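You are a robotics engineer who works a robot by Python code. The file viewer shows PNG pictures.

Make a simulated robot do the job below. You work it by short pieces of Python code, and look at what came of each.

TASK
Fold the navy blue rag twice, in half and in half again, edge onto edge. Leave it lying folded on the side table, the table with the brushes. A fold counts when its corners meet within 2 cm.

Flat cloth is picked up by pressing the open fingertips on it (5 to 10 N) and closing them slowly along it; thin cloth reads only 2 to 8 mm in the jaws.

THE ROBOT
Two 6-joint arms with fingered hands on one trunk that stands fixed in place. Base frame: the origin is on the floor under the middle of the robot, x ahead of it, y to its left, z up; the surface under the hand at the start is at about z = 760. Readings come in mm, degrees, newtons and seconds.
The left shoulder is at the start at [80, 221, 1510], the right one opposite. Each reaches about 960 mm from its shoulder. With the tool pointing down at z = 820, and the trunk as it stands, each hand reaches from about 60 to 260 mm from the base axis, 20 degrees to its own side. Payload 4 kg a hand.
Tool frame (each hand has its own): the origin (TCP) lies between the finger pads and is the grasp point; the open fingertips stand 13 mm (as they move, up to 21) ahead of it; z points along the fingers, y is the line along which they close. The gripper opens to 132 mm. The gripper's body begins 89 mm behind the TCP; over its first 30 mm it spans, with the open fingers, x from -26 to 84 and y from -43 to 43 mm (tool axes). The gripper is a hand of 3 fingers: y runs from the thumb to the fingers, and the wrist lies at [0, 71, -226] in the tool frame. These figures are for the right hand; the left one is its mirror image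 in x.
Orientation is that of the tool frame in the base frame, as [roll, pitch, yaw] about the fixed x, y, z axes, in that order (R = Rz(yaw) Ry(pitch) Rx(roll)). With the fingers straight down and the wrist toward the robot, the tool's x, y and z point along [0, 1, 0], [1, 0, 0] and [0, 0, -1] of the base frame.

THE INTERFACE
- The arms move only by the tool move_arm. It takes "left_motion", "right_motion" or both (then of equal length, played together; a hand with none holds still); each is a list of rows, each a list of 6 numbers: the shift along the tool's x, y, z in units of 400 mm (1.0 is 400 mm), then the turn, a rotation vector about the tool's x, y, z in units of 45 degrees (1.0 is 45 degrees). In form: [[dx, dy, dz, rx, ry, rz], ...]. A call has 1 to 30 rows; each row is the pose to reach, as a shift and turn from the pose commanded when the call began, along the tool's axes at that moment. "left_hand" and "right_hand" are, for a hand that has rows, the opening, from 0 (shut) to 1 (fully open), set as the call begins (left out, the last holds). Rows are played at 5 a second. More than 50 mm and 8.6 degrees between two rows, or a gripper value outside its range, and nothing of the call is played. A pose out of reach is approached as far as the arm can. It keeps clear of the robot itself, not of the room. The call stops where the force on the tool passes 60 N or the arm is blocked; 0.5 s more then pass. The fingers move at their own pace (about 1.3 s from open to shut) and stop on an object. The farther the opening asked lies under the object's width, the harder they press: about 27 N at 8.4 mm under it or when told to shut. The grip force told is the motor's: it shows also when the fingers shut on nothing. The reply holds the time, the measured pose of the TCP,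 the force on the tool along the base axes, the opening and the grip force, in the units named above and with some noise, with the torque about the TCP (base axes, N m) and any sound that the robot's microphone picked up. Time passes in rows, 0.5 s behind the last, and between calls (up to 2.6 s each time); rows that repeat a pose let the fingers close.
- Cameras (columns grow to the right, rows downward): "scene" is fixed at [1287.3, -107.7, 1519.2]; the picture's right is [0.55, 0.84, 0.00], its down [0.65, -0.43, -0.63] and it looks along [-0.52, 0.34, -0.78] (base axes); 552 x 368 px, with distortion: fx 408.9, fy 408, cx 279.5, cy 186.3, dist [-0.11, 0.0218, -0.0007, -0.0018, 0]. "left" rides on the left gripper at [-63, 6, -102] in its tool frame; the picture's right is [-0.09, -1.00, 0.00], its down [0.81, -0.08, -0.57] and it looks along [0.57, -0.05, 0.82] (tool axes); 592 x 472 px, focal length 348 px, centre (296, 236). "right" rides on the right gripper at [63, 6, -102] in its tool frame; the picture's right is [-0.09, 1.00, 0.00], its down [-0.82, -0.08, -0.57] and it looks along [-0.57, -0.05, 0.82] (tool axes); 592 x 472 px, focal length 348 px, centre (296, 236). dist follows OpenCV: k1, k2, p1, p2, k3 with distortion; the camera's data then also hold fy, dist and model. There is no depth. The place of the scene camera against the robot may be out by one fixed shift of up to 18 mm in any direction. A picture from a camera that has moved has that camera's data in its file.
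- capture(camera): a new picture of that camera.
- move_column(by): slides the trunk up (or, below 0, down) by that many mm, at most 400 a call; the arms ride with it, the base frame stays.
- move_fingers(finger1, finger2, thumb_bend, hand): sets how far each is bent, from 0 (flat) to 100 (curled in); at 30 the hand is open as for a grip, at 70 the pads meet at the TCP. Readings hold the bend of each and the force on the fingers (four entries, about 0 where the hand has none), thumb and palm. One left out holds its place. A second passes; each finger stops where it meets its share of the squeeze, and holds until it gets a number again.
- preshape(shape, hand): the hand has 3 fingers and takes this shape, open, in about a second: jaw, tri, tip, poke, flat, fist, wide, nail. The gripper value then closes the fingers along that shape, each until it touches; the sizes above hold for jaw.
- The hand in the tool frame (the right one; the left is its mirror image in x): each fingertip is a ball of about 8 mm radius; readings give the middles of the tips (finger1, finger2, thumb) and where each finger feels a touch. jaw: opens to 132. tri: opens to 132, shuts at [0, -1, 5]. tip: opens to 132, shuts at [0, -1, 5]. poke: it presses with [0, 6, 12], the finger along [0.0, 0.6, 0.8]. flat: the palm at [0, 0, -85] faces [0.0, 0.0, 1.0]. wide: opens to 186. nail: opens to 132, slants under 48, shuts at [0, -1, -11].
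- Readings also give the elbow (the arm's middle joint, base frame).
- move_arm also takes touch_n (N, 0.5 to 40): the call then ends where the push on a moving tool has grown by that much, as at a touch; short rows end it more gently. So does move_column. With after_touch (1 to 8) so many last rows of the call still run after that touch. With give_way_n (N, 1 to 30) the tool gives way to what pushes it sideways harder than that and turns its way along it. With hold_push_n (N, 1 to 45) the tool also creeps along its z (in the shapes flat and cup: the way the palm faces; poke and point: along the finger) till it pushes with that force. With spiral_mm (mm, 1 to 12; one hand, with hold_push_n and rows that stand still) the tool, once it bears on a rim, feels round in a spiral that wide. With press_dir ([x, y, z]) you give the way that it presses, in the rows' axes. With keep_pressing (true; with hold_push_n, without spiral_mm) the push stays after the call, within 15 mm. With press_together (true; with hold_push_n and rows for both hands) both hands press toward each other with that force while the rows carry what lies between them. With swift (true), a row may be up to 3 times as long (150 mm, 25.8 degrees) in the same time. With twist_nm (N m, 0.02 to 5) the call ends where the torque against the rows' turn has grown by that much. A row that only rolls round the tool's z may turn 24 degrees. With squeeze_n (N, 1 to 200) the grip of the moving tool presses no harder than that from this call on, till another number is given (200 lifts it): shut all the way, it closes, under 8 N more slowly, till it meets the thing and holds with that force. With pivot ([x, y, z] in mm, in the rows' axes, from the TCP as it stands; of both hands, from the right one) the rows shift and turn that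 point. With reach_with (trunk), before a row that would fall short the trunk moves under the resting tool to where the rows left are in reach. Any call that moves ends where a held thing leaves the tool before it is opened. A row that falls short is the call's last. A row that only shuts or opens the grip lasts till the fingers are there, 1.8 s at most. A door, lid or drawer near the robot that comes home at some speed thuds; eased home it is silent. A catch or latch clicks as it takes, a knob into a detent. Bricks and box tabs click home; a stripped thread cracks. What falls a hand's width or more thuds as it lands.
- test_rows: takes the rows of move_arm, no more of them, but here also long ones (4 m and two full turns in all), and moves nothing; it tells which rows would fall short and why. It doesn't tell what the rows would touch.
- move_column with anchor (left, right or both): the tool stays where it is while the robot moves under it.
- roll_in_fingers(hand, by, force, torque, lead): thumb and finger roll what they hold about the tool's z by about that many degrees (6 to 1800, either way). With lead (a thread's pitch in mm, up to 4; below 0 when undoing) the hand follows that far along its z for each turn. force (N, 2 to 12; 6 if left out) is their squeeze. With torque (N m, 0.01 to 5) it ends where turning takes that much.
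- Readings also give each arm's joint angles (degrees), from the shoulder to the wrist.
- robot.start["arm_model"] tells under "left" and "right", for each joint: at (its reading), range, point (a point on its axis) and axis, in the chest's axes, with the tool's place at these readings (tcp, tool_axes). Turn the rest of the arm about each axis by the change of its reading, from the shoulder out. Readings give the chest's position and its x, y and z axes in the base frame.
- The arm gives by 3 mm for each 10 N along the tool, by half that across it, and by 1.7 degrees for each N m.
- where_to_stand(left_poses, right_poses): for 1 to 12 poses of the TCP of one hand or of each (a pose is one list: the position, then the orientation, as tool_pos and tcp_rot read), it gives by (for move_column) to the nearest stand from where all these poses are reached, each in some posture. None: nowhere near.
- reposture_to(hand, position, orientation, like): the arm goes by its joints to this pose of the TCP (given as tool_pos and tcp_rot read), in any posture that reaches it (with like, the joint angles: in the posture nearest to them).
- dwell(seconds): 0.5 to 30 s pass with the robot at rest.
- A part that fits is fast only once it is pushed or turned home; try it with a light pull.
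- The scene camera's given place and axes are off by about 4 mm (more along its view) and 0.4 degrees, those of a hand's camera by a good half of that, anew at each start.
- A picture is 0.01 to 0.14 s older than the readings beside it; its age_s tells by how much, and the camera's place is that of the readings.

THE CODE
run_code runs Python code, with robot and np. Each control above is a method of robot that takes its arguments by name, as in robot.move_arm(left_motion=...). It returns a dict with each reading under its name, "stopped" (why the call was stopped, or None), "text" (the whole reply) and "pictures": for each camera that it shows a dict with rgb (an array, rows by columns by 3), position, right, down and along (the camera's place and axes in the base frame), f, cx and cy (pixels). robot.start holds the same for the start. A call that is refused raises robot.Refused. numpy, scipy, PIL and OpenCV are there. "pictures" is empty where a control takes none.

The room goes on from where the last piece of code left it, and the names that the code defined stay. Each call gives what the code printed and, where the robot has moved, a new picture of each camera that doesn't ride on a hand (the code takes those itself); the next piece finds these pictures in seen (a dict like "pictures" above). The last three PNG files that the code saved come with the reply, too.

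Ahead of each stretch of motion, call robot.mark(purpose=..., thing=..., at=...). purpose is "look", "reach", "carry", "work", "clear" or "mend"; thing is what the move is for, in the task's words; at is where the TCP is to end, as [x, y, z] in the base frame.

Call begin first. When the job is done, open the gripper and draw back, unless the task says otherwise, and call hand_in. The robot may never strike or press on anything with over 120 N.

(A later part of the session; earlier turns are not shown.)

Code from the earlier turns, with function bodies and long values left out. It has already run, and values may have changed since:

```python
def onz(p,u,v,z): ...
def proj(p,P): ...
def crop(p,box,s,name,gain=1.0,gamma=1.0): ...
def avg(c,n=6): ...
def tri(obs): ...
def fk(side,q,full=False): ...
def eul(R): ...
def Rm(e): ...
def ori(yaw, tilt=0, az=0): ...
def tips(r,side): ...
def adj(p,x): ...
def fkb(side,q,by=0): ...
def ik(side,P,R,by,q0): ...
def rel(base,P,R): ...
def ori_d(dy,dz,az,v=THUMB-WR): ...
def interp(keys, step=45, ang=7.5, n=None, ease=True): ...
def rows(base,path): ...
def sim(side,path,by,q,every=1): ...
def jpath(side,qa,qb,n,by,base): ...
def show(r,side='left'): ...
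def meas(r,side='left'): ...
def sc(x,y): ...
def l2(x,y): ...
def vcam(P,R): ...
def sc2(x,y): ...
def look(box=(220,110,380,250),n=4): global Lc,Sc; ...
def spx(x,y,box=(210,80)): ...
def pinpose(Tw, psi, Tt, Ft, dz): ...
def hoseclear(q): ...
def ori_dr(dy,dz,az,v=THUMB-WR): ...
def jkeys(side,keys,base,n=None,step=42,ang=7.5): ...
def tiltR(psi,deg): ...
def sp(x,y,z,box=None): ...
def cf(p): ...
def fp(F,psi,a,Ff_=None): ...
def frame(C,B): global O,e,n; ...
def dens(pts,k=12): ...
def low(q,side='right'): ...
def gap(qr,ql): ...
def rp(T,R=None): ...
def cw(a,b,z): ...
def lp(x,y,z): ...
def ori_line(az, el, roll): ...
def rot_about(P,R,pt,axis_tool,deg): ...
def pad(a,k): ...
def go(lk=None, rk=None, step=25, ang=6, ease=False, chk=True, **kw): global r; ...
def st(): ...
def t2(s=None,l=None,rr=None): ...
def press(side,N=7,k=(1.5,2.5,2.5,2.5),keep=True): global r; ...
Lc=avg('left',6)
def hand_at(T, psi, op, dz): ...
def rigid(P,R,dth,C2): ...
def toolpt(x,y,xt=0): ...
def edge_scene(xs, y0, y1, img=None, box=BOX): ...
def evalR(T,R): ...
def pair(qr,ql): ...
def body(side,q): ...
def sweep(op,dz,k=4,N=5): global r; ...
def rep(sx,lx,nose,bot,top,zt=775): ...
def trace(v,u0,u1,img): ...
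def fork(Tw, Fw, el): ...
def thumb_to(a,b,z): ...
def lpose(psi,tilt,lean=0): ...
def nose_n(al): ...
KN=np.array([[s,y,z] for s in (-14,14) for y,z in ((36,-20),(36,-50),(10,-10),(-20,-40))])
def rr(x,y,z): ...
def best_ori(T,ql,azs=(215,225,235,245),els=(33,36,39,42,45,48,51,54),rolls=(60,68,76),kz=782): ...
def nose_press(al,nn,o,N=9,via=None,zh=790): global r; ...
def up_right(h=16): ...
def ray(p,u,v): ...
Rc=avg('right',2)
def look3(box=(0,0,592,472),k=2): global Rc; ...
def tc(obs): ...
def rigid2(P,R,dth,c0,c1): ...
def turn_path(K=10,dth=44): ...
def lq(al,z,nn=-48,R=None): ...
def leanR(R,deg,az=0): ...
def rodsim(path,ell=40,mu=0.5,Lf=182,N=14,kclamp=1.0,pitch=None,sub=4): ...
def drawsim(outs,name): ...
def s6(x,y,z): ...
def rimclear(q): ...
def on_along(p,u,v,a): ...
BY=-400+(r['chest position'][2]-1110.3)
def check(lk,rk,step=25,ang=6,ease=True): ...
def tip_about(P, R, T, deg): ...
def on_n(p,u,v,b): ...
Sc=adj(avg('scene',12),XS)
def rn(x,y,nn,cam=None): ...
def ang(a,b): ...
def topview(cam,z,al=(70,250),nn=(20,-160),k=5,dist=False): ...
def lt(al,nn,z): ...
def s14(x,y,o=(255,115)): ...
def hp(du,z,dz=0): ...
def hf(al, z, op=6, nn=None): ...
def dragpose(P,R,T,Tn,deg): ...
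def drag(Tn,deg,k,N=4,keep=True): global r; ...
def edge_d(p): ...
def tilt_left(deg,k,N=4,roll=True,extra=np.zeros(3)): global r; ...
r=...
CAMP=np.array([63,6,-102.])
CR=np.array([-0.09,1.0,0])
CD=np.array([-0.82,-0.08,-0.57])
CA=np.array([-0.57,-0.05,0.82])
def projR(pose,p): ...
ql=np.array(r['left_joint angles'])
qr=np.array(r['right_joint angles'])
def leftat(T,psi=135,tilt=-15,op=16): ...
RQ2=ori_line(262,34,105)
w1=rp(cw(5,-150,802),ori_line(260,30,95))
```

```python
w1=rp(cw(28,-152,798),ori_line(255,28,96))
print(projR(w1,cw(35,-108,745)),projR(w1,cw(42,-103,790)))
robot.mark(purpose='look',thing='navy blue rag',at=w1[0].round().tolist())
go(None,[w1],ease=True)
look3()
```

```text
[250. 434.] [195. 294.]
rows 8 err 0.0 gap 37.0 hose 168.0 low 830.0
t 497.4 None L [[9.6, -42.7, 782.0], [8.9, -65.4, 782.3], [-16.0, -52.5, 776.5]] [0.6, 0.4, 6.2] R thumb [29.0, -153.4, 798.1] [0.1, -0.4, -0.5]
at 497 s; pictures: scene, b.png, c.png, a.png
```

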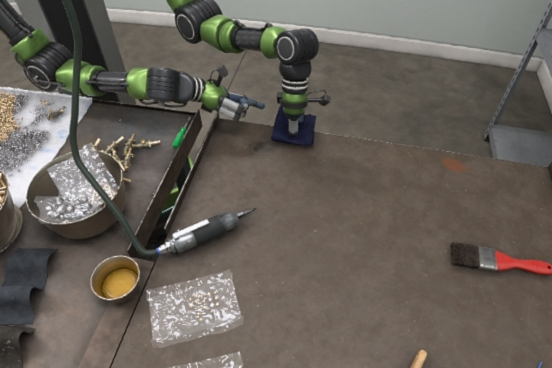

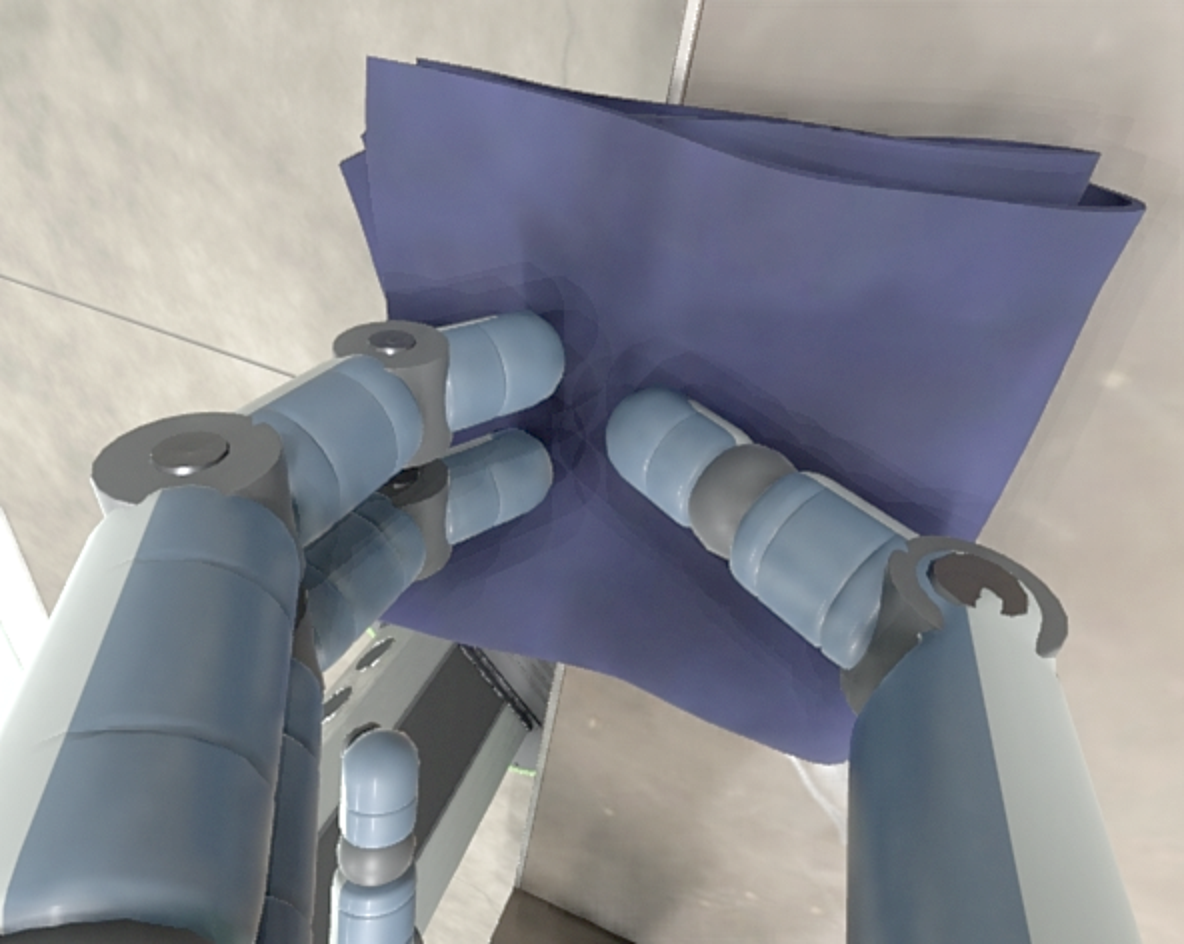

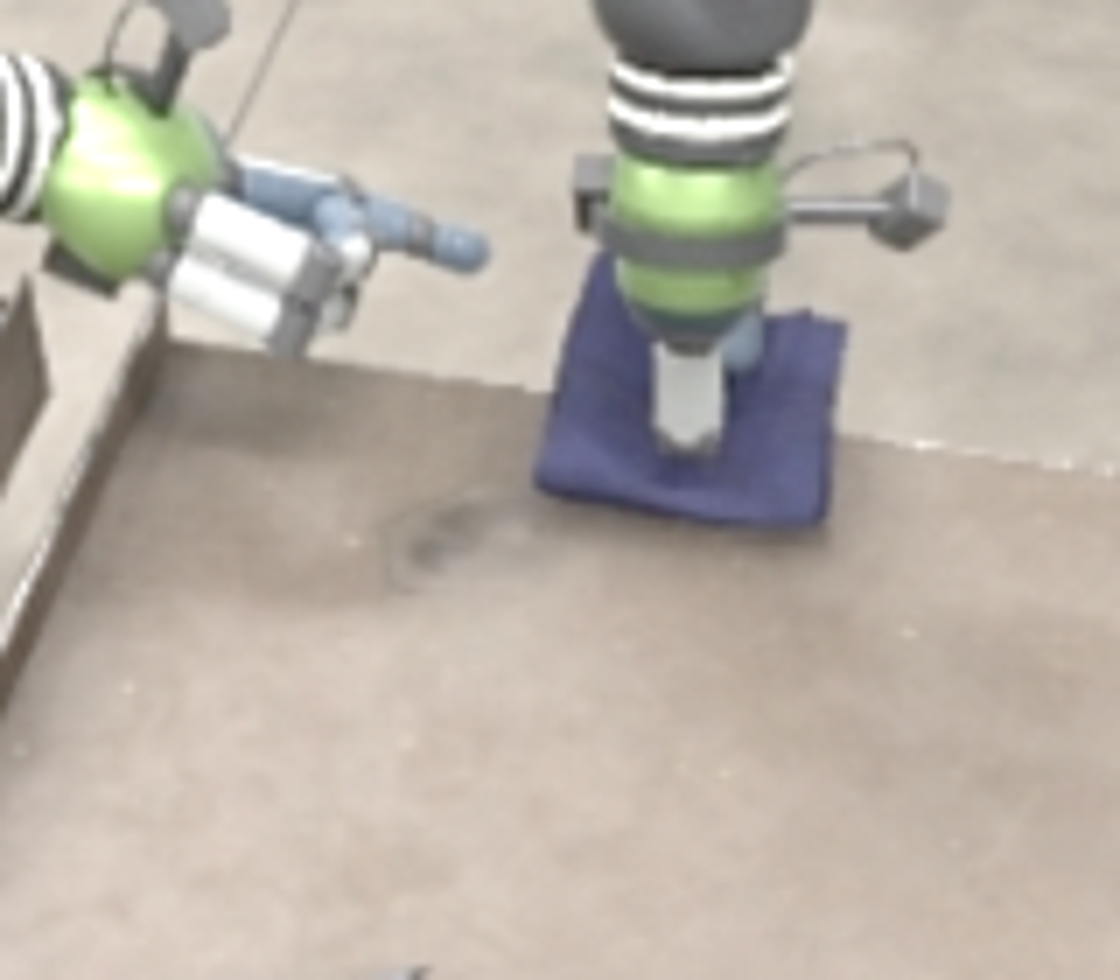

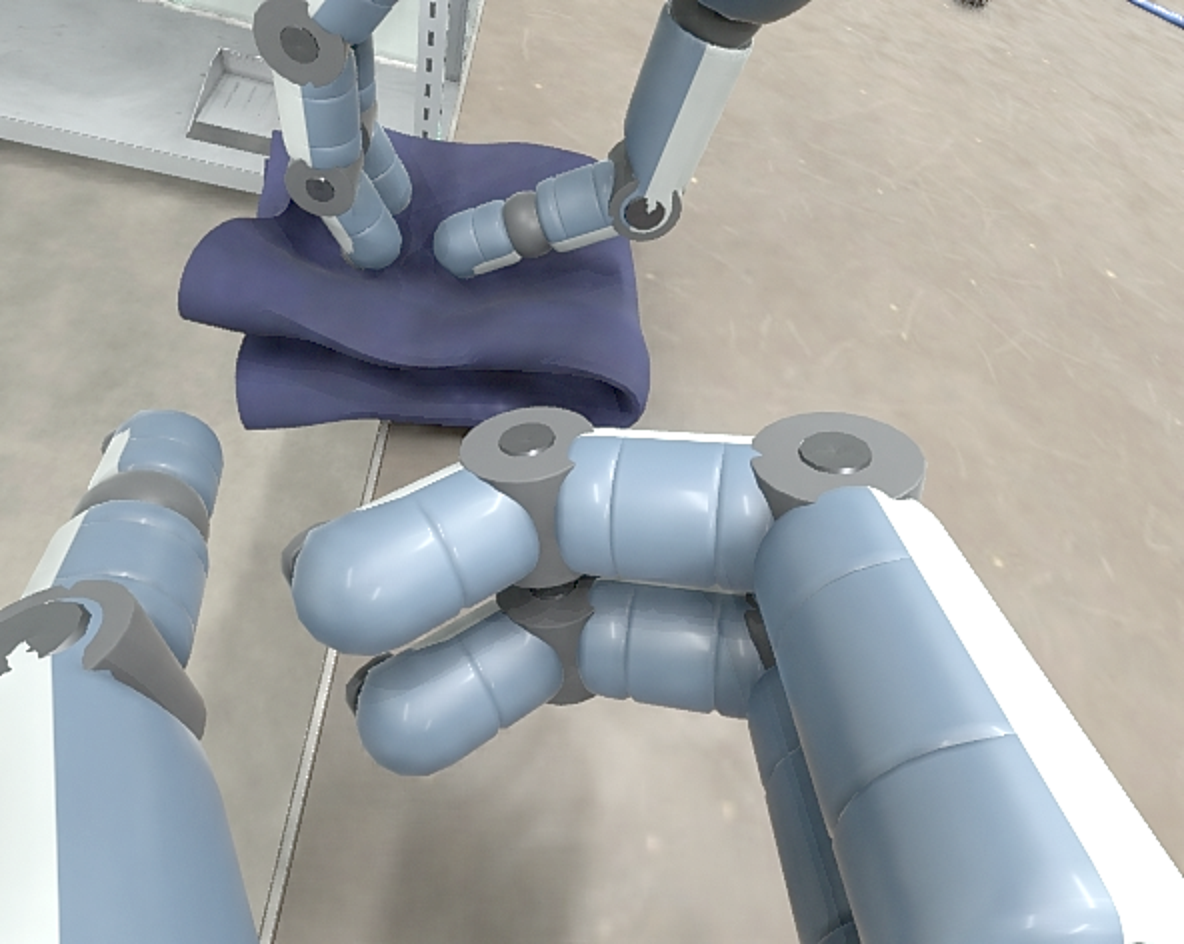

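```python
crop(Rc,(70,50,340,230),4,'a.png',1.4,0.6)
for nn in (-100,-107,-114):
    print(nn,'NR',rn(180,298,nn),'NRlow',rn(188,319,nn),'NL',rn(238,385,nn),'NLlow',rn(247,428,nn),'edge',rn(385,420,nn),'nose',rn(648,380,nn))
print(rr(385,422,760), t2(s=(598,257),rr=(205,240)))
print('C',t2(l=(368,57),rr=(274,131)),t2(s=(846,323),rr=(274,131)),t2(s=(846,323),l=(368,57)))
Rc_prev=Rc
```

```text
-100 NR [  47.8 -100.   784.5] NRlow [  47.4 -100.   777.7] NL [  39.4 -100.   755.2] NLlow [  39.9 -100.   735.5] edge [ 7.000e-01 -1.000e+02  7.504e+02] nose [ -66.5 -100.   786.9]
-107 NR [  44.  -107.   791.9] NRlow [  43.6 -107.   785.6] NL [  36.1 -107.   764.3] NLlow [  36.5 -107.   745.7] edge [-5.000e-01 -1.070e+02  7.598e+02] nose [ -63.9 -107.   794.2]
-114 NR [  40.2 -114.   799.4] NRlow [  39.8 -114.   793.5] NL [  32.7 -114.   773.4] NLlow [  33.1 -114.   756. ] edge [  -1.7 -114.   769.2] nose [ -61.3 -114.   801.5]
[-6.000e-01 -1.078e+02  7.600e+02] ([36.6, -101.2, 801.3], 3.5)
C ([51.1, -5.3, 767.6], 2.8) ([52.6, -5.8, 768.8], 1.0) ([41.0, -4.5, 777.5], 0.6)
at 497 s; pictures: a.png
```

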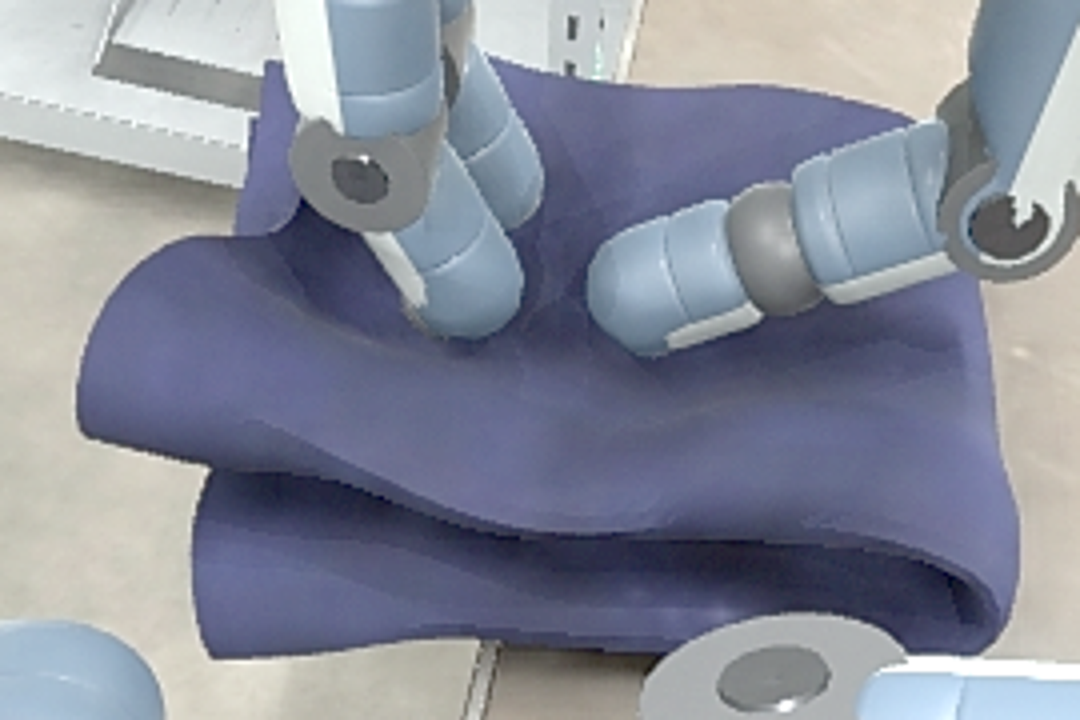

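```python
print('C',t2(l=(368,57),rr=(272.5,131)),'D',t2(l=(342,163),rr=(265,159)),'A?',t2(l=(362,133),rr=(265,159)))
for z in (750,755,760,765): print(z,'B',lp(416,60,z),'A',lp(362,133,z))
crop(Lc,(150,10,300,130),7,'b.png',1.4,0.6)
crop(Rc,(110,50,200,125),10,'a.png',1.4,0.6)
```

```text
C ([51.5, -5.4, 767.4], 2.9) D ([51.5, -22.4, 770.6], 0.1) A? ([52.0, -17.7, 766.3], 1.3)
750 B [ 49.5  -6.6 750. ] A [ 61.9 -21.7 750. ]
755 B [ 46.4  -5.9 755. ] A [ 58.3 -20.5 755. ]
760 B [ 43.4  -5.2 760. ] A [ 54.8 -19.2 760. ]
765 B [ 40.3  -4.6 765. ] A [ 51.3 -18.  765. ]
at 497 s; pictures: b.png, a.png
```

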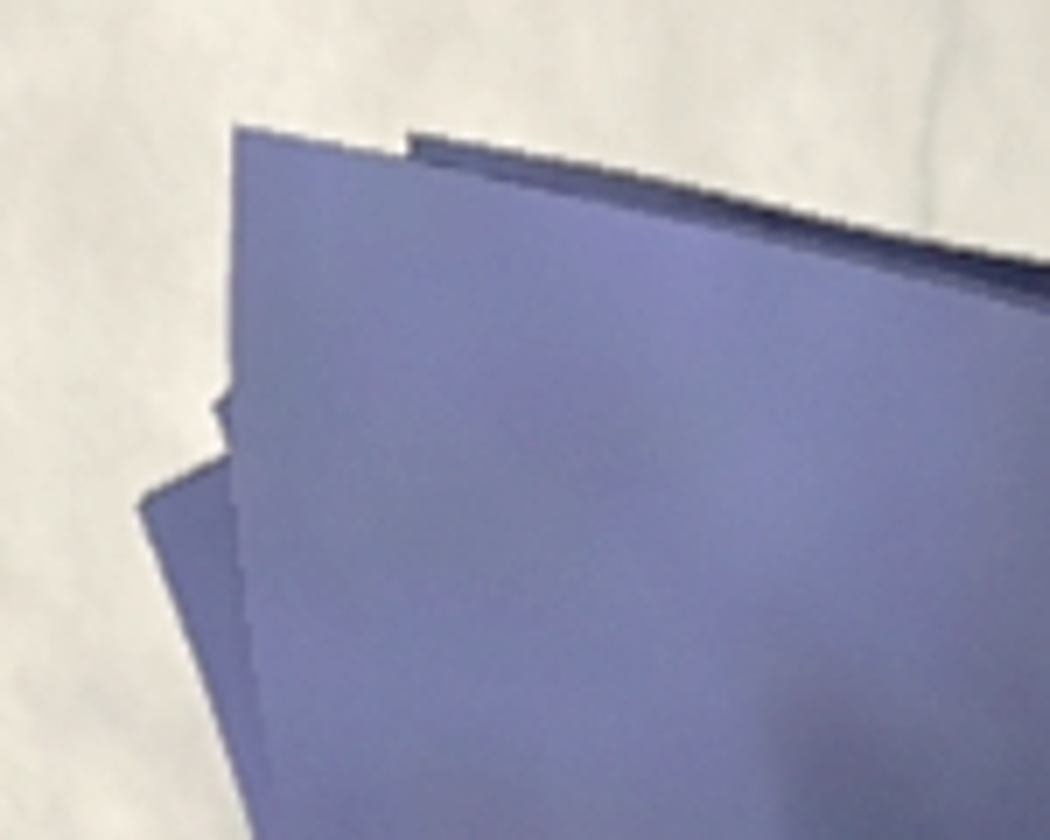

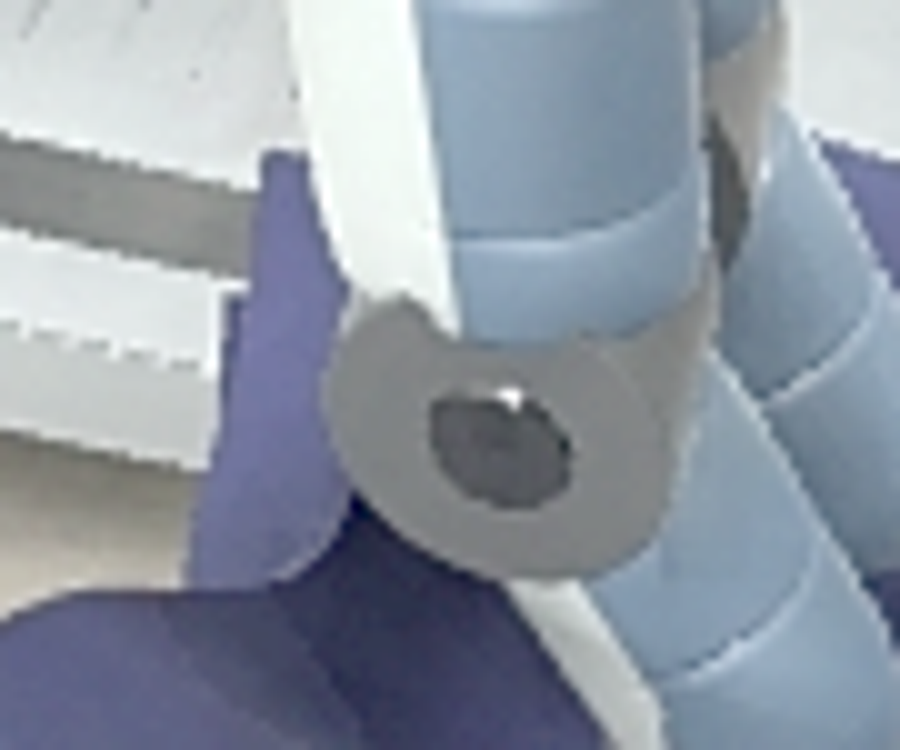

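```python
robot.mark(purpose='work',thing='navy blue rag',at=rp(cw(-60,-96,780),RQ2)[0].round().tolist())
ok=go(None,[rp(cw(-40,-118,808),RQ2),rp(cw(-58,-97,803),RQ2),rp(cw(-60,-96,787),RQ2)],ease=True)
if ok:
    press('right',7)
look3()
```

```text
rows 8 err 0.0 gap 23.0 hose 86.0 low 854.0
t 499.6 None L [[9.7, -42.8, 782.0], [9.0, -65.5, 782.3], [-15.9, -52.6, 776.5]] [1.1, -1.1, 6.0] R thumb [-60.8, -94.5, 786.4] [-0.4, -0.4, 0.3]
t 500.6 None L [[9.8, -43.0, 782.1], [8.1, -66.2, 782.5], [-15.8, -52.8, 776.6]] [0.8, 1.1, 5.5] R thumb [-59.5, -95.7, 779.4] [-0.7, 0.2, 4.0]
at 501 s; pictures: scene, b.png, c.png, a.png
```

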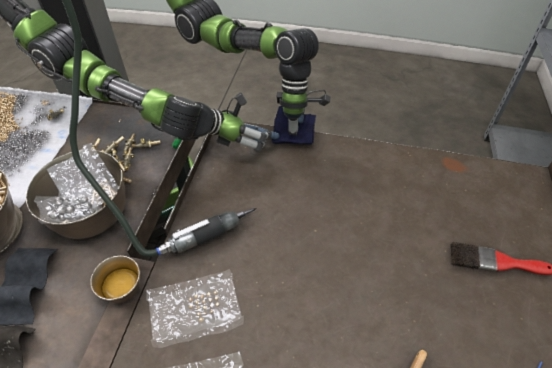

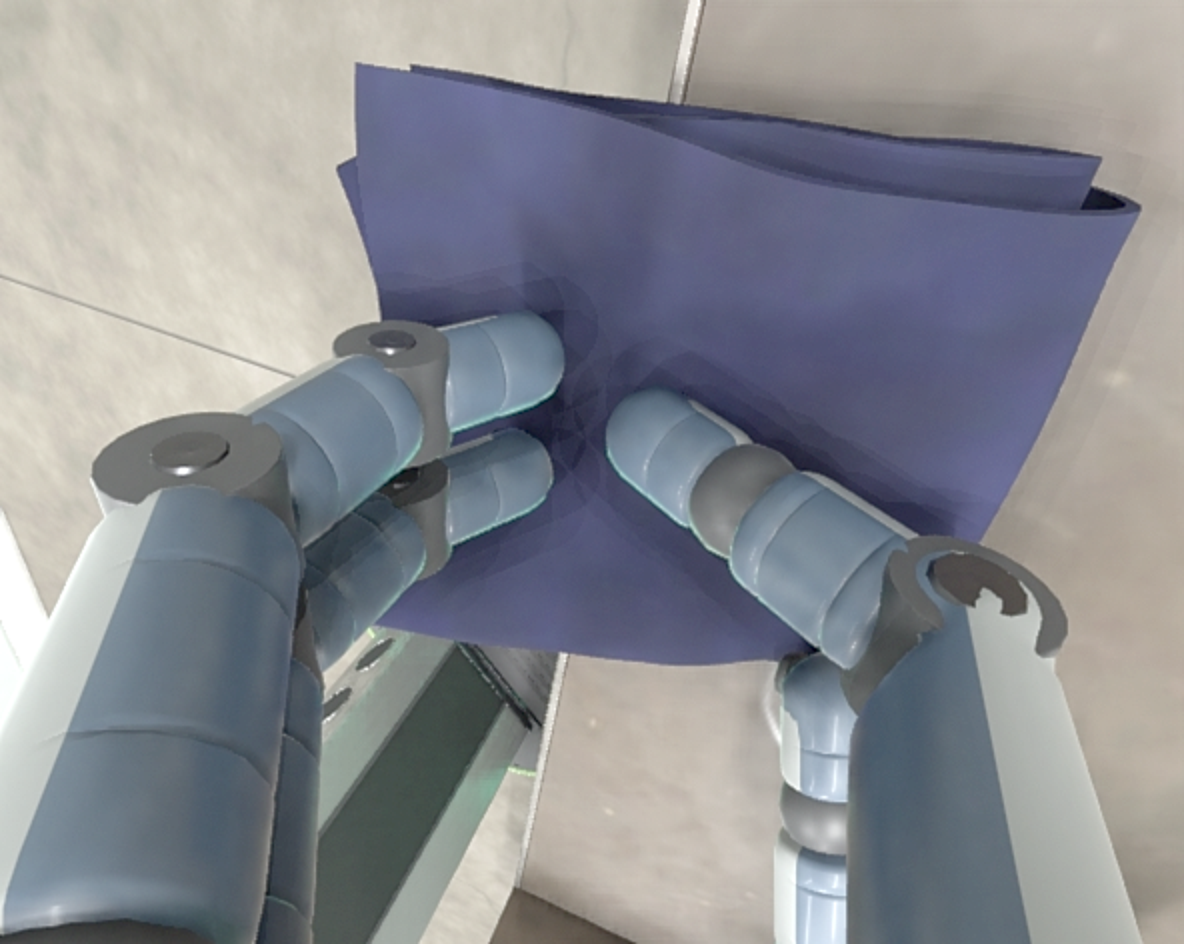

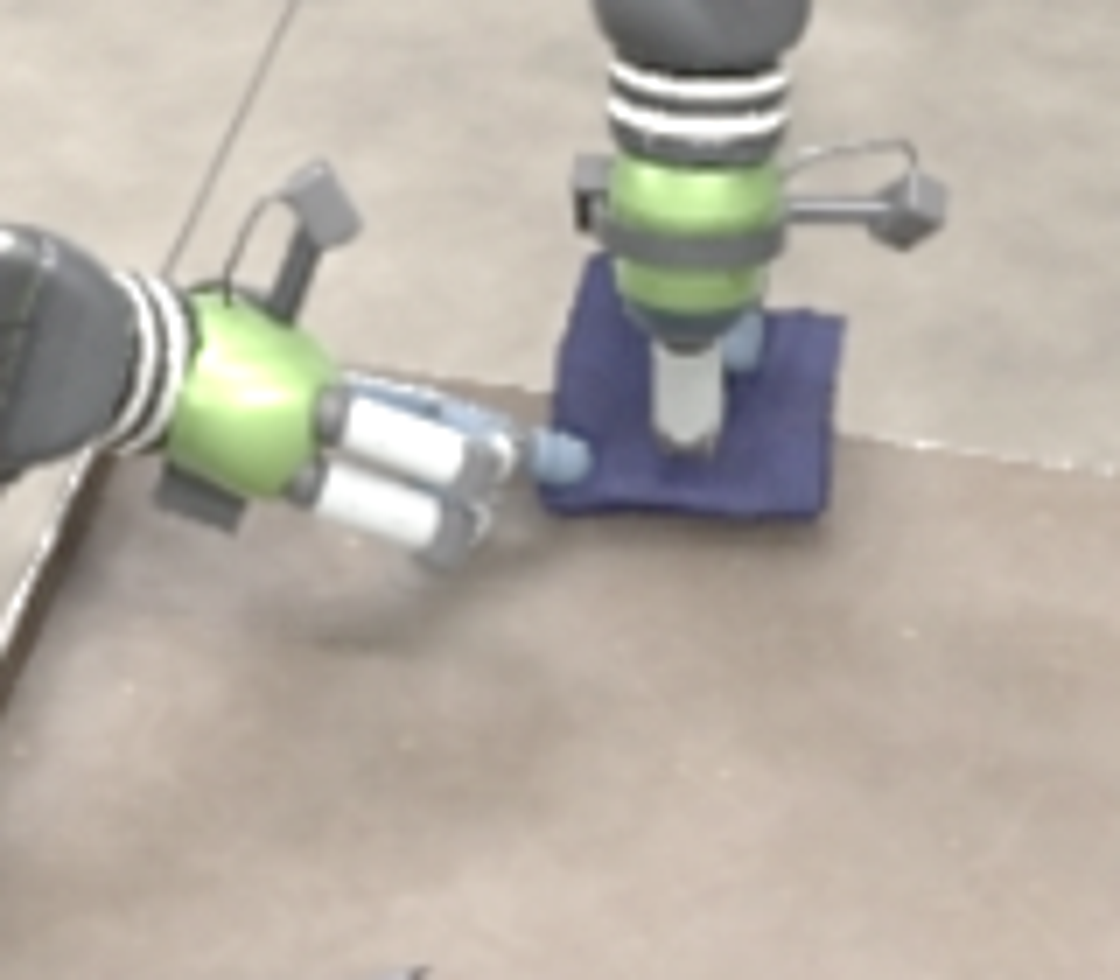

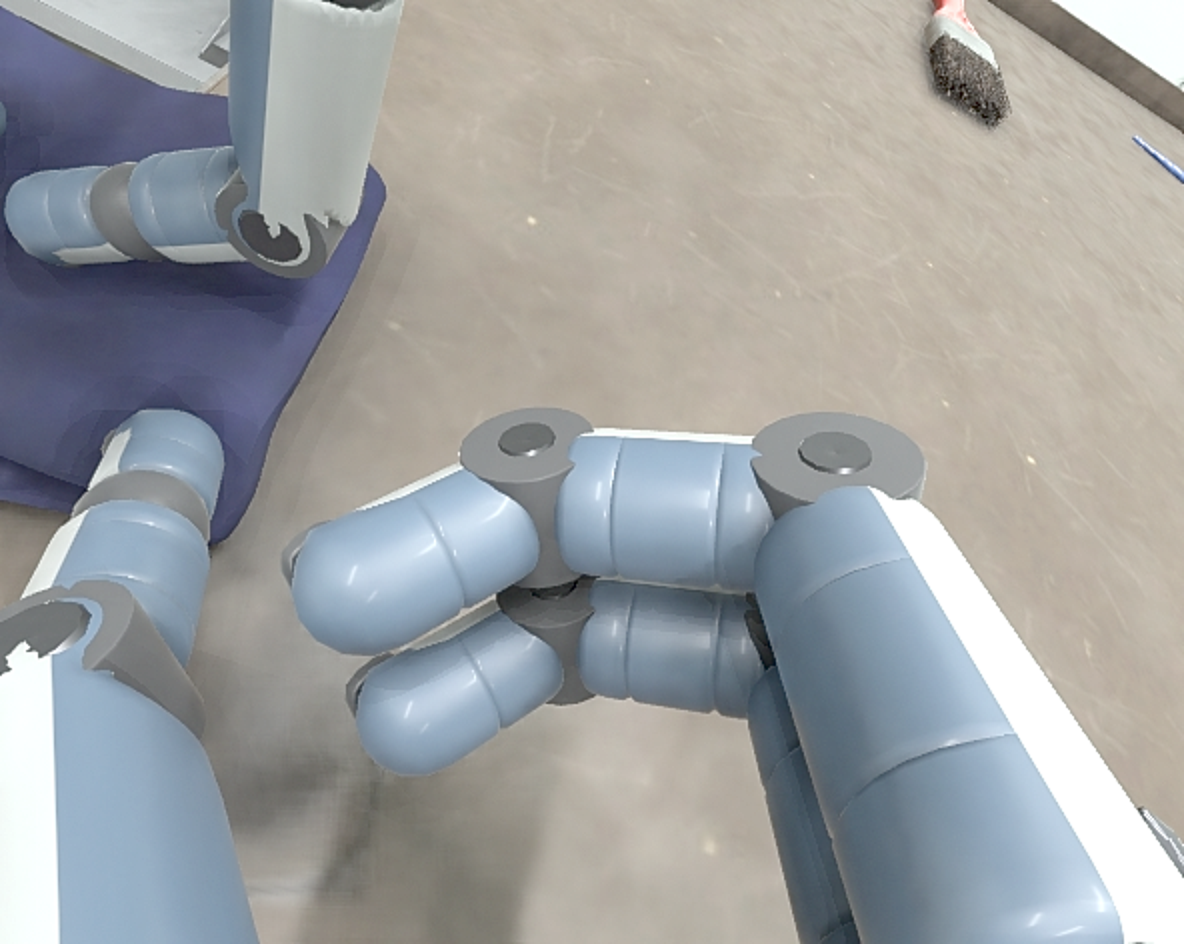

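```python
PL,RL=meas(r,'left')
tg=(PL+np.array([0,0,38.]),RL)
robot.mark(purpose='clear',thing='navy blue rag',at=tg[0].round().tolist())
go([tg],None,step=10,ease=True)
look3()
```

```text
rows 6 err 0.0 gap 35.0 hose 88.0 low 925.0
t 502.2 None L [[13.7, -42.6, 818.9], [11.8, -67.1, 818.9], [-17.3, -53.0, 808.6]] [0.8, -0.3, 0.2] R thumb [-61.4, -95.4, 778.1] [-1.2, 0.0, 5.7]
at 502 s; pictures: scene, b.png, c.png, a.png
```

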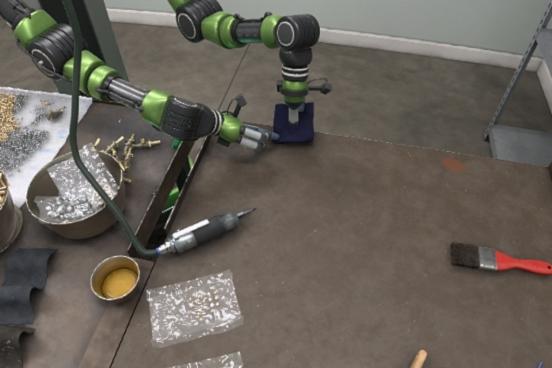

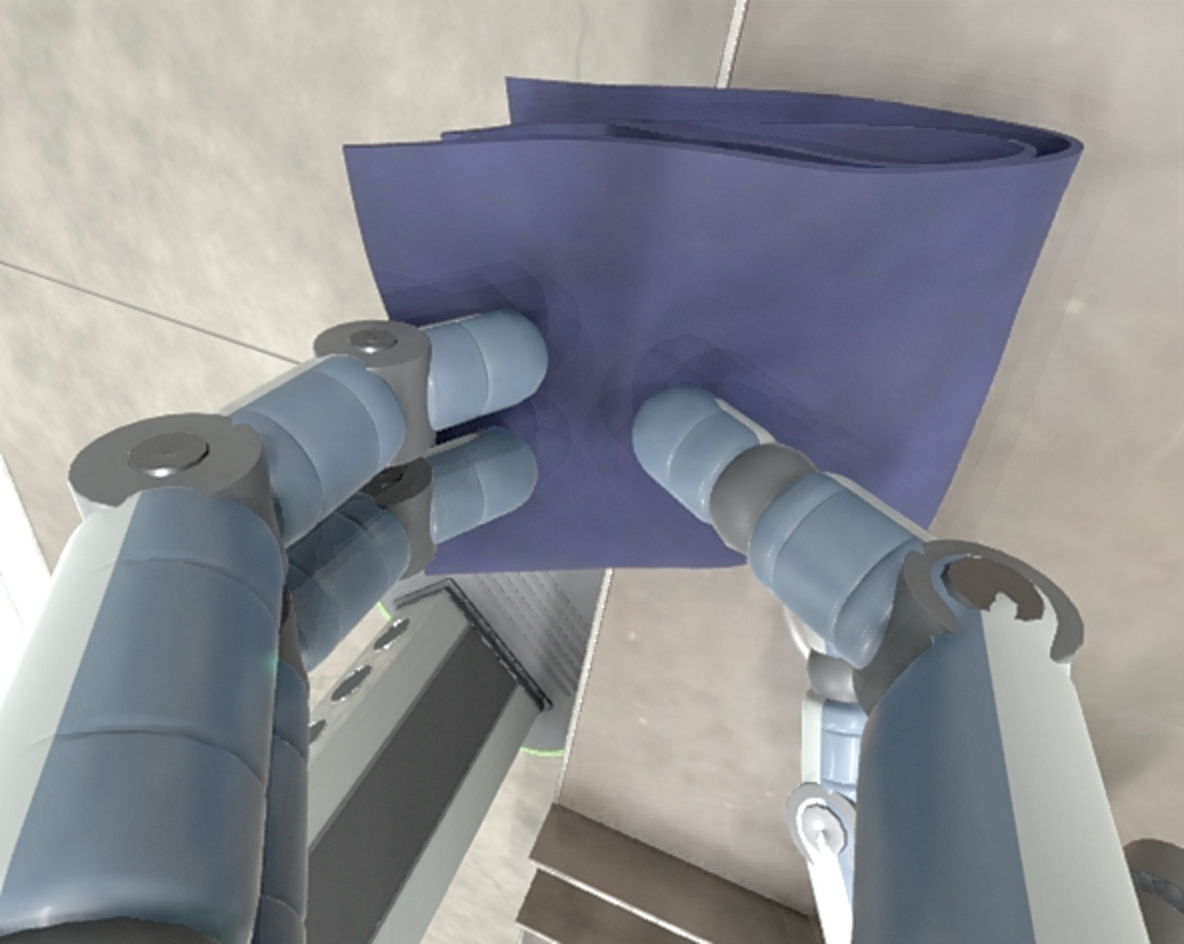

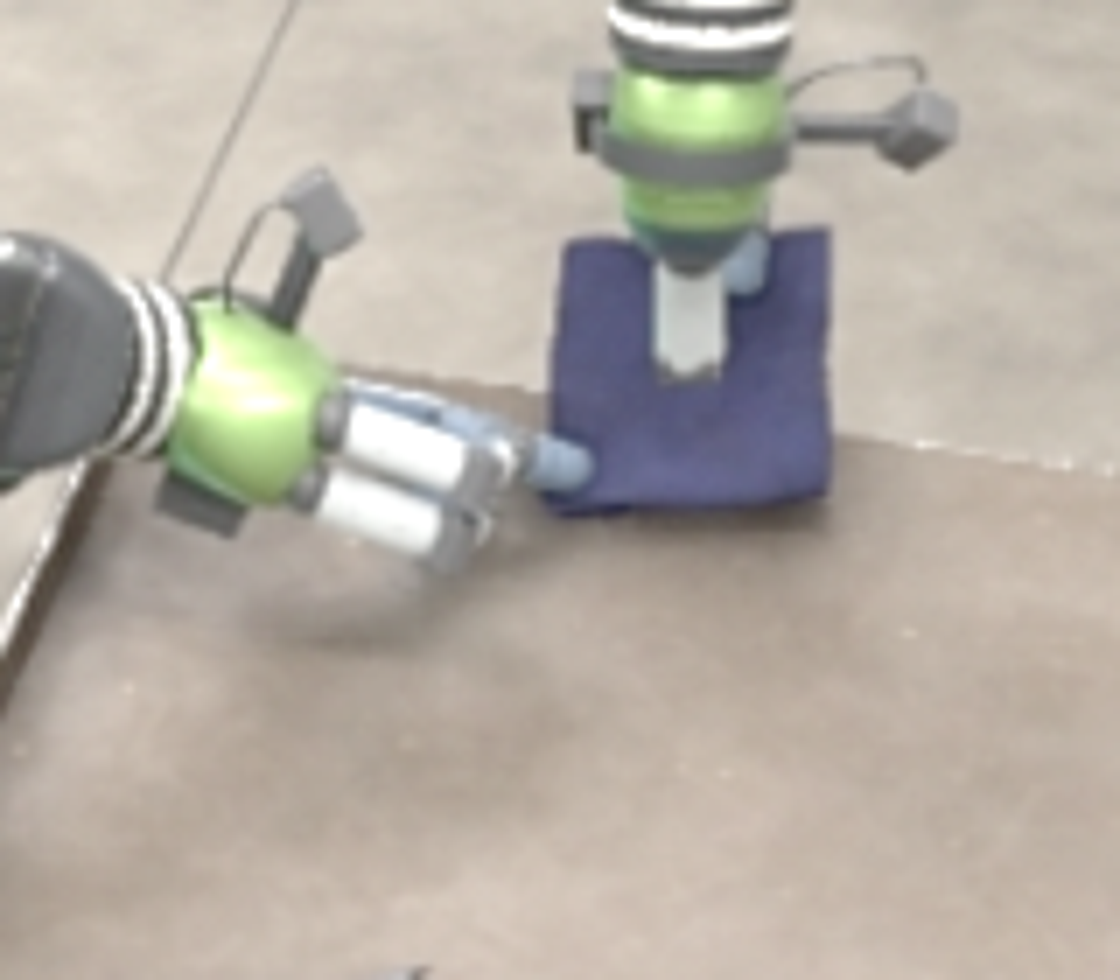

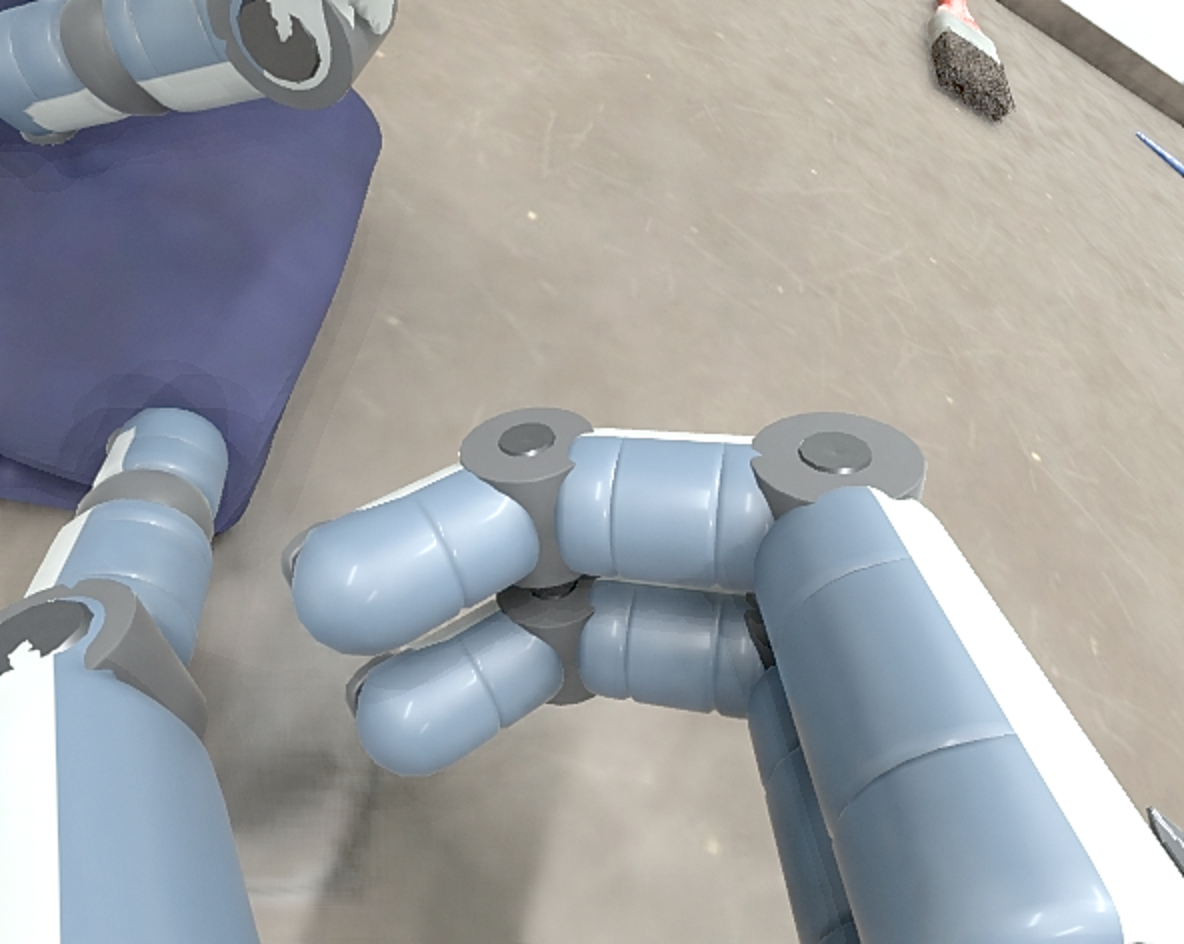

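```python
crop(Lc,(160,20,560,110),3,'b.png',1.5,0.6)
crop(Sc,(255,85,335,160),14,'c.png',1.5,0.6)
print('Lc',cf(Lc['position']))
print('C',t2(s=(831,229),l=(345,146)))
for z in (770,780,790,800,810,820): print(z,'C',lp(345,146,z),cf(sp(831,229,z)),'NR',cf(sp(567,241,z)),lp(428,574,z),'2nd',lp(442,133,z),'B',lp(508,78,z))
```

```text
Lc [-29.1   9.2 916.1]
C ([35.9, -14.4, 827.7], 0.9)
770 C [ 79.1 -31.1 770. ] [105.7 -20.3 770. ] NR [  75.5 -123.5  770. ] [  55.4 -156.5  770. ] 2nd [ 54.1 -23.3 770. ] B [ 39.5 -10.2 770. ]
780 C [ 71.7 -28.4 780. ] [ 93.5 -19.1 780. ] NR [  63.7 -120.8  780. ] [  49.6 -145.2  780. ] 2nd [ 48.4 -21.1 780. ] B [ 34.8  -8.8 780. ]
790 C [ 64.3 -25.6 790. ] [ 81.2 -17.9 790. ] NR [  51.8 -118.3  790. ] [  43.8 -133.8  790. ] 2nd [ 42.7 -18.9 790. ] B [ 30.1  -7.5 790. ]
800 C [ 56.9 -22.8 800. ] [ 68.9 -16.8 800. ] NR [  40.  -115.8  800. ] [  38.1 -122.5  800. ] 2nd [ 37.  -16.7 800. ] B [ 25.4  -6.2 800. ]
810 C [ 49.5 -20.1 810. ] [ 56.7 -15.6 810. ] NR [  28.1 -113.1  810. ] [  32.3 -111.2  810. ] 2nd [ 31.3 -14.4 810. ] B [ 20.7  -4.9 810. ]
820 C [ 42.1 -17.3 820. ] [ 44.5 -14.4 820. ] NR [  16.3 -110.6  820. ] [ 26.5 -99.8 820. ] 2nd [ 25.6 -12.2 820. ] B [ 16.   -3.5 820. ]
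at 502 s; pictures: b.png, c.png
```

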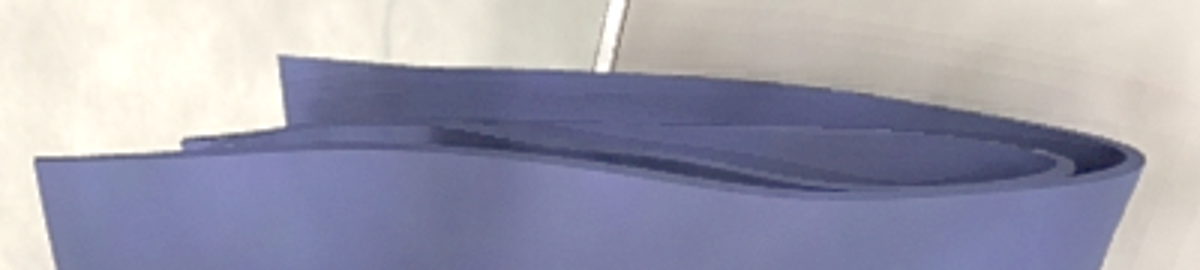

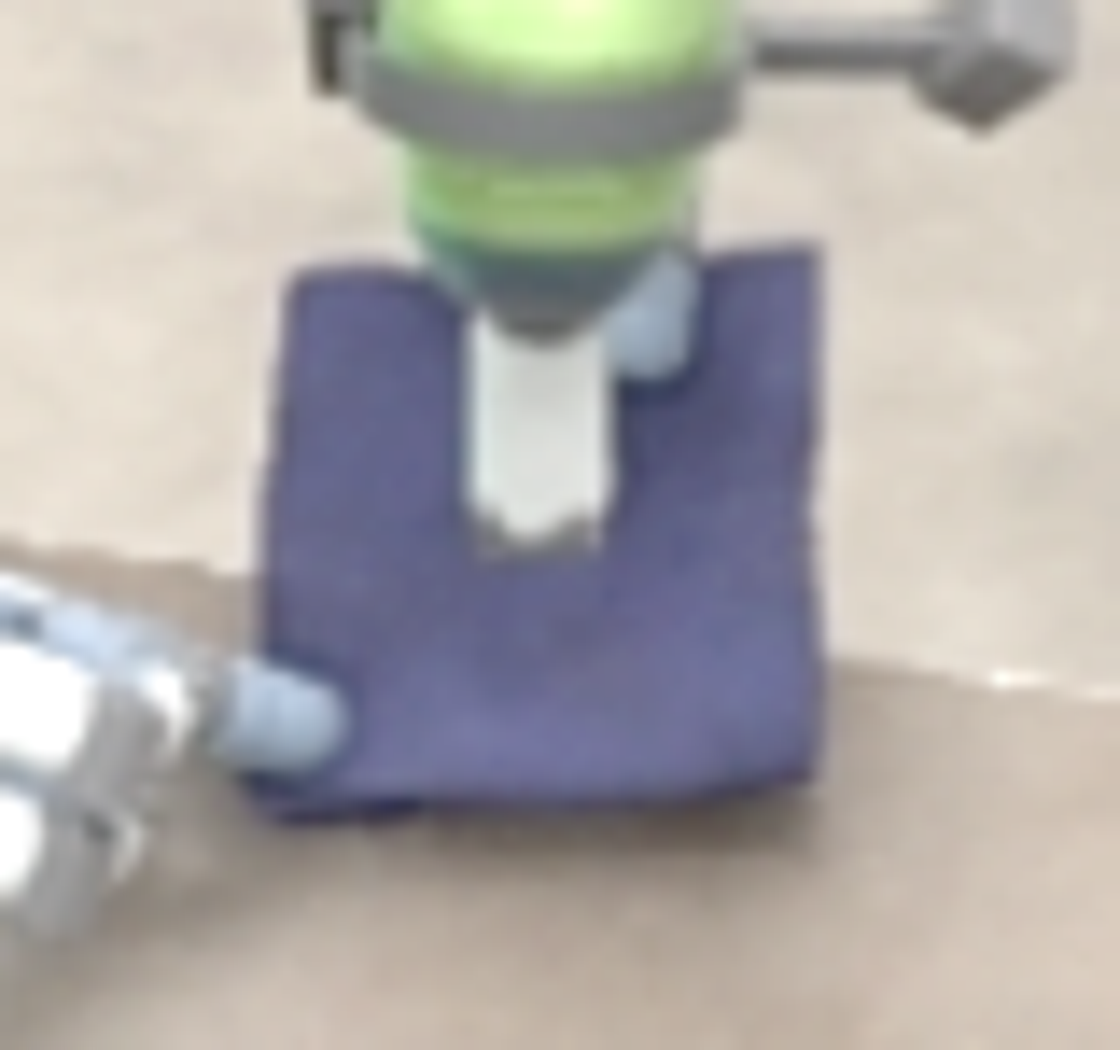

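```python
crop(Rc,(0,20,230,290),4,'a.png',1.5,0.55)
print('hem nose',t2(s=(552,515),rr=(222,533)),[rr(222,533,z).tolist() for z in (762,766,770)])
for p in [(245,505),(262,455),(290,385),(335,290),(365,200),(381,140)]: print(p,[rr(*p,z).tolist() for z in (766,775,785)])
print('free nose',t2(l=(1081,148),rr=(381,135)),t2(l=(1081,148),s=(828,480)))
for p in [(1081,148),(1040,258),(985,400),(932,520)]: print(p,[lp(*p,z).tolist() for z in (766,775,785)])
print('edge',lp(724,88,760),lp(610,570,760))
```

```text
hem nose ([-68.7, -98.6, 759.5], 0.3) [[-69.6, -99.8, 762.0], [-70.5, -101.4, 766.0], [-71.4, -103.0, 770.0]]
(245, 505) [[-71.4, -94.3, 766.0], [-73.4, -98.3, 775.0], [-75.7, -102.9, 785.0]]
(262, 455) [[-69.0, -82.4, 766.0], [-71.2, -87.2, 775.0], [-73.6, -92.6, 785.0]]
(290, 385) [[-65.9, -63.3, 766.0], [-68.3, -69.4, 775.0], [-71.0, -76.1, 785.0]]
(335, 290) [[-62.4, -31.5, 766.0], [-65.1, -39.6, 775.0], [-68.0, -48.6, 785.0]]
(365, 200) [[-55.6, 3.8, 766.0], [-58.6, -6.6, 775.0], [-62.0, -18.1, 785.0]]
(381, 140) [[-49.2, 31.2, 766.0], [-52.6, 19.1, 775.0], [-56.5, 5.6, 785.0]]
free nose ([-58.7, -0.4, 791.1], 0.7) ([-59.6, 1.1, 790.0], 1.3)
(1081, 148) [[-65.5, -2.0, 766.0], [-63.3, -1.3, 775.0], [-60.9, -0.6, 785.0]]
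(1040, 258) [[-68.0, -20.4, 766.0], [-65.7, -18.7, 775.0], [-63.1, -16.7, 785.0]]
(985, 400) [[-71.5, -49.5, 766.0], [-69.0, -46.0, 775.0], [-66.1, -42.1, 785.0]]
(932, 520) [[-74.0, -81.0, 766.0], [-71.3, -75.6, 775.0], [-68.3, -69.6, 785.0]]
edge [ -2.3  -4.9 760. ] [  -1.4 -136.4  760. ]
at 502 s; pictures: a.png
```

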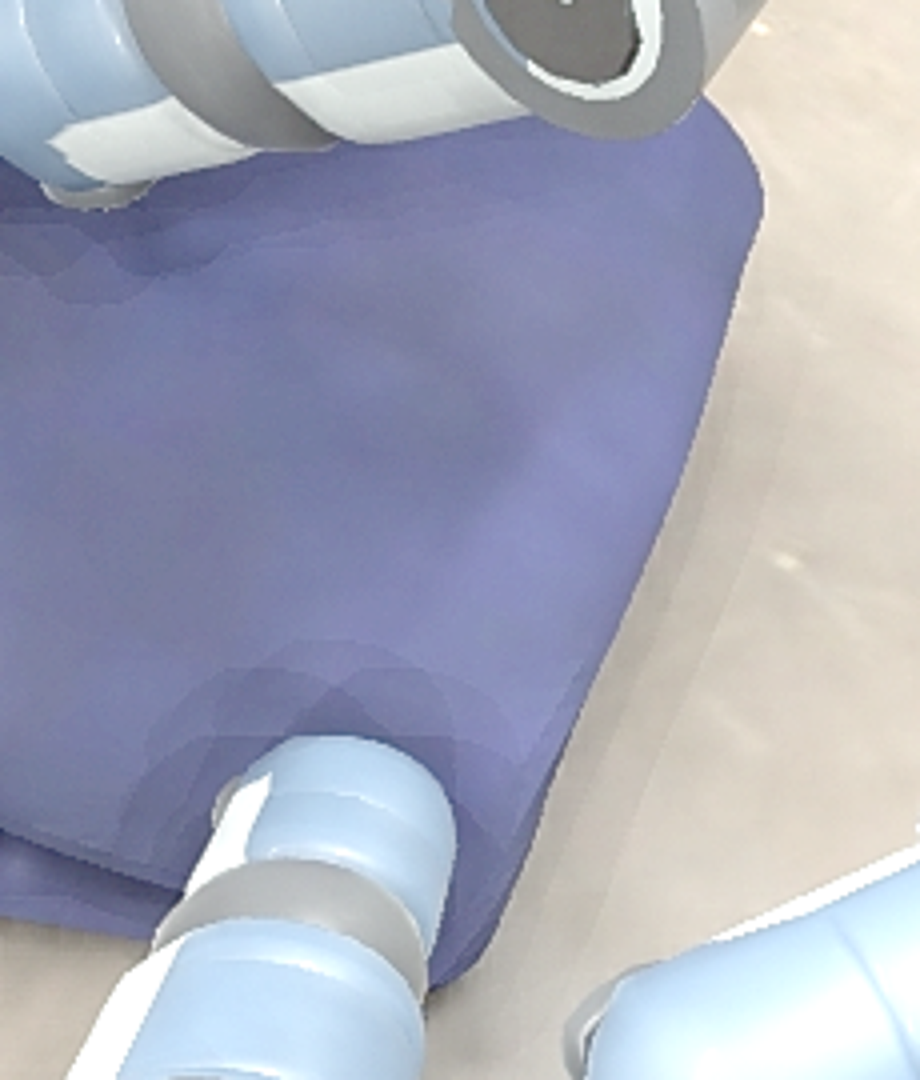

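```python
print(r['left_fingertips'],r['left_grip_width'])
FM=np.mean(np.array(r['left_fingertips'])[:2],0)
def left_f(a,b,z,tilt=5,psi=135):
    R=tiltR(psi,tilt); return (cw(a,b,z)-R@FM,R)
for b in (-52,-56,-60):
    ps=left_f(-54,b,779,5,132); q,er=ik('left',*ps,BY,np.array(r['left_joint angles']))
    print(b,round(er,1),q.round().tolist(),pair(np.array(r['right_joint angles']),q)[:3],cf(ps[0]+ps[1]@np.array(r['left_fingertips'][2])))
lk=[left_f(-25,-56,824,11,133),left_f(-52,-56,815,5,132),left_f(-54,-56,789,5,132)]
_=check(lk,None,step=15)
```

```text
[[-12.2, 15.7, 4.9], [12.4, 15.4, 4.5], [0.2, -16.3, 4.1]] 17.0
-52 0.0 [15.0, 38.0, 0.0, 66.0, 31.0, -87.0, 120.0] (15, 'thumb', [653.0, 314.0, 777.0]) [-85.7 -53.8 776.8]
-56 0.0 [15.0, 37.0, 0.0, 68.0, 31.0, -87.0, 120.0] (11, 'thumb', [653.0, 314.0, 777.0]) [-85.7 -57.8 776.8]
-60 0.0 [15.0, 36.0, 0.0, 69.0, 31.0, -87.0, 121.0] (7, 'thumb', [653.0, 314.0, 777.0]) [-85.7 -61.8 776.8]
[-8.0, -54.0, 820.0] [-61.0, -96.0, 778.0] 0.0 0.0 (48, 'thumb') low 929 rim 72 hose 86 kn 808
[-17.0, -55.0, 823.0] [-61.0, -96.0, 778.0] 0.0 0.0 (44, 'thumb') low 929 rim 72 hose 86 kn 808
[-30.0, -56.0, 825.0] [-61.0, -96.0, 778.0] 0.0 0.0 (40, 'thumb') low 929 rim 72 hose 86 kn 808
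[-42.0, -56.0, 826.0] [-61.0, -96.0, 778.0] 0.0 0.0 (37, 'thumb') low 929 rim 72 hose 86 kn 808
[-58.0, -57.0, 823.0] [-61.0, -96.0, 778.0] 0.0 0.0 (31, 'thumb') low 929 rim 72 hose 86 kn 808
[-68.0, -57.0, 819.0] [-61.0, -96.0, 778.0] 0.0 0.0 (25, 'fing') low 929 rim 72 hose 86 kn 808
[-69.0, -57.0, 810.0] [-61.0, -96.0, 778.0] 0.0 0.0 (19, 'thumb') low 929 rim 72 hose 86 kn 808
[-70.0, -57.0, 798.0] [-61.0, -96.0, 778.0] 0.0 0.0 (13, 'thumb') low 929 rim 72 hose 86 kn 808
[-70.0, -57.0, 792.0] [-61.0, -96.0, 778.0] 0.0 0.0 (11, 'thumb') low 929 rim 72 hose 86 kn 808
at 502 s; pictures: none, as the robot has not moved
```

```python
lk=[left_f(-25,-55,826,11,137),left_f(-54,-55,816,5,138),left_f(-55,-55,790,5,138)]
robot.mark(purpose='work',thing='navy blue rag',at=left_f(-55,-55,779,5,138)[0].round().tolist())
ok=go(lk,None,step=15,ease=True)
look3()
```

```text
rows 9 err 0.0 gap 14.0 hose 87.0 low 925.0
t 504.6 None L [[-54.4, -41.7, 792.0], [-56.0, -66.3, 792.3], [-86.9, -52.5, 789.8]] [0.5, 0.5, -0.4] R thumb [-61.2, -94.1, 776.1] [-0.7, -0.1, 7.4]
at 505 s; pictures: scene, b.png, c.png, a.png
```

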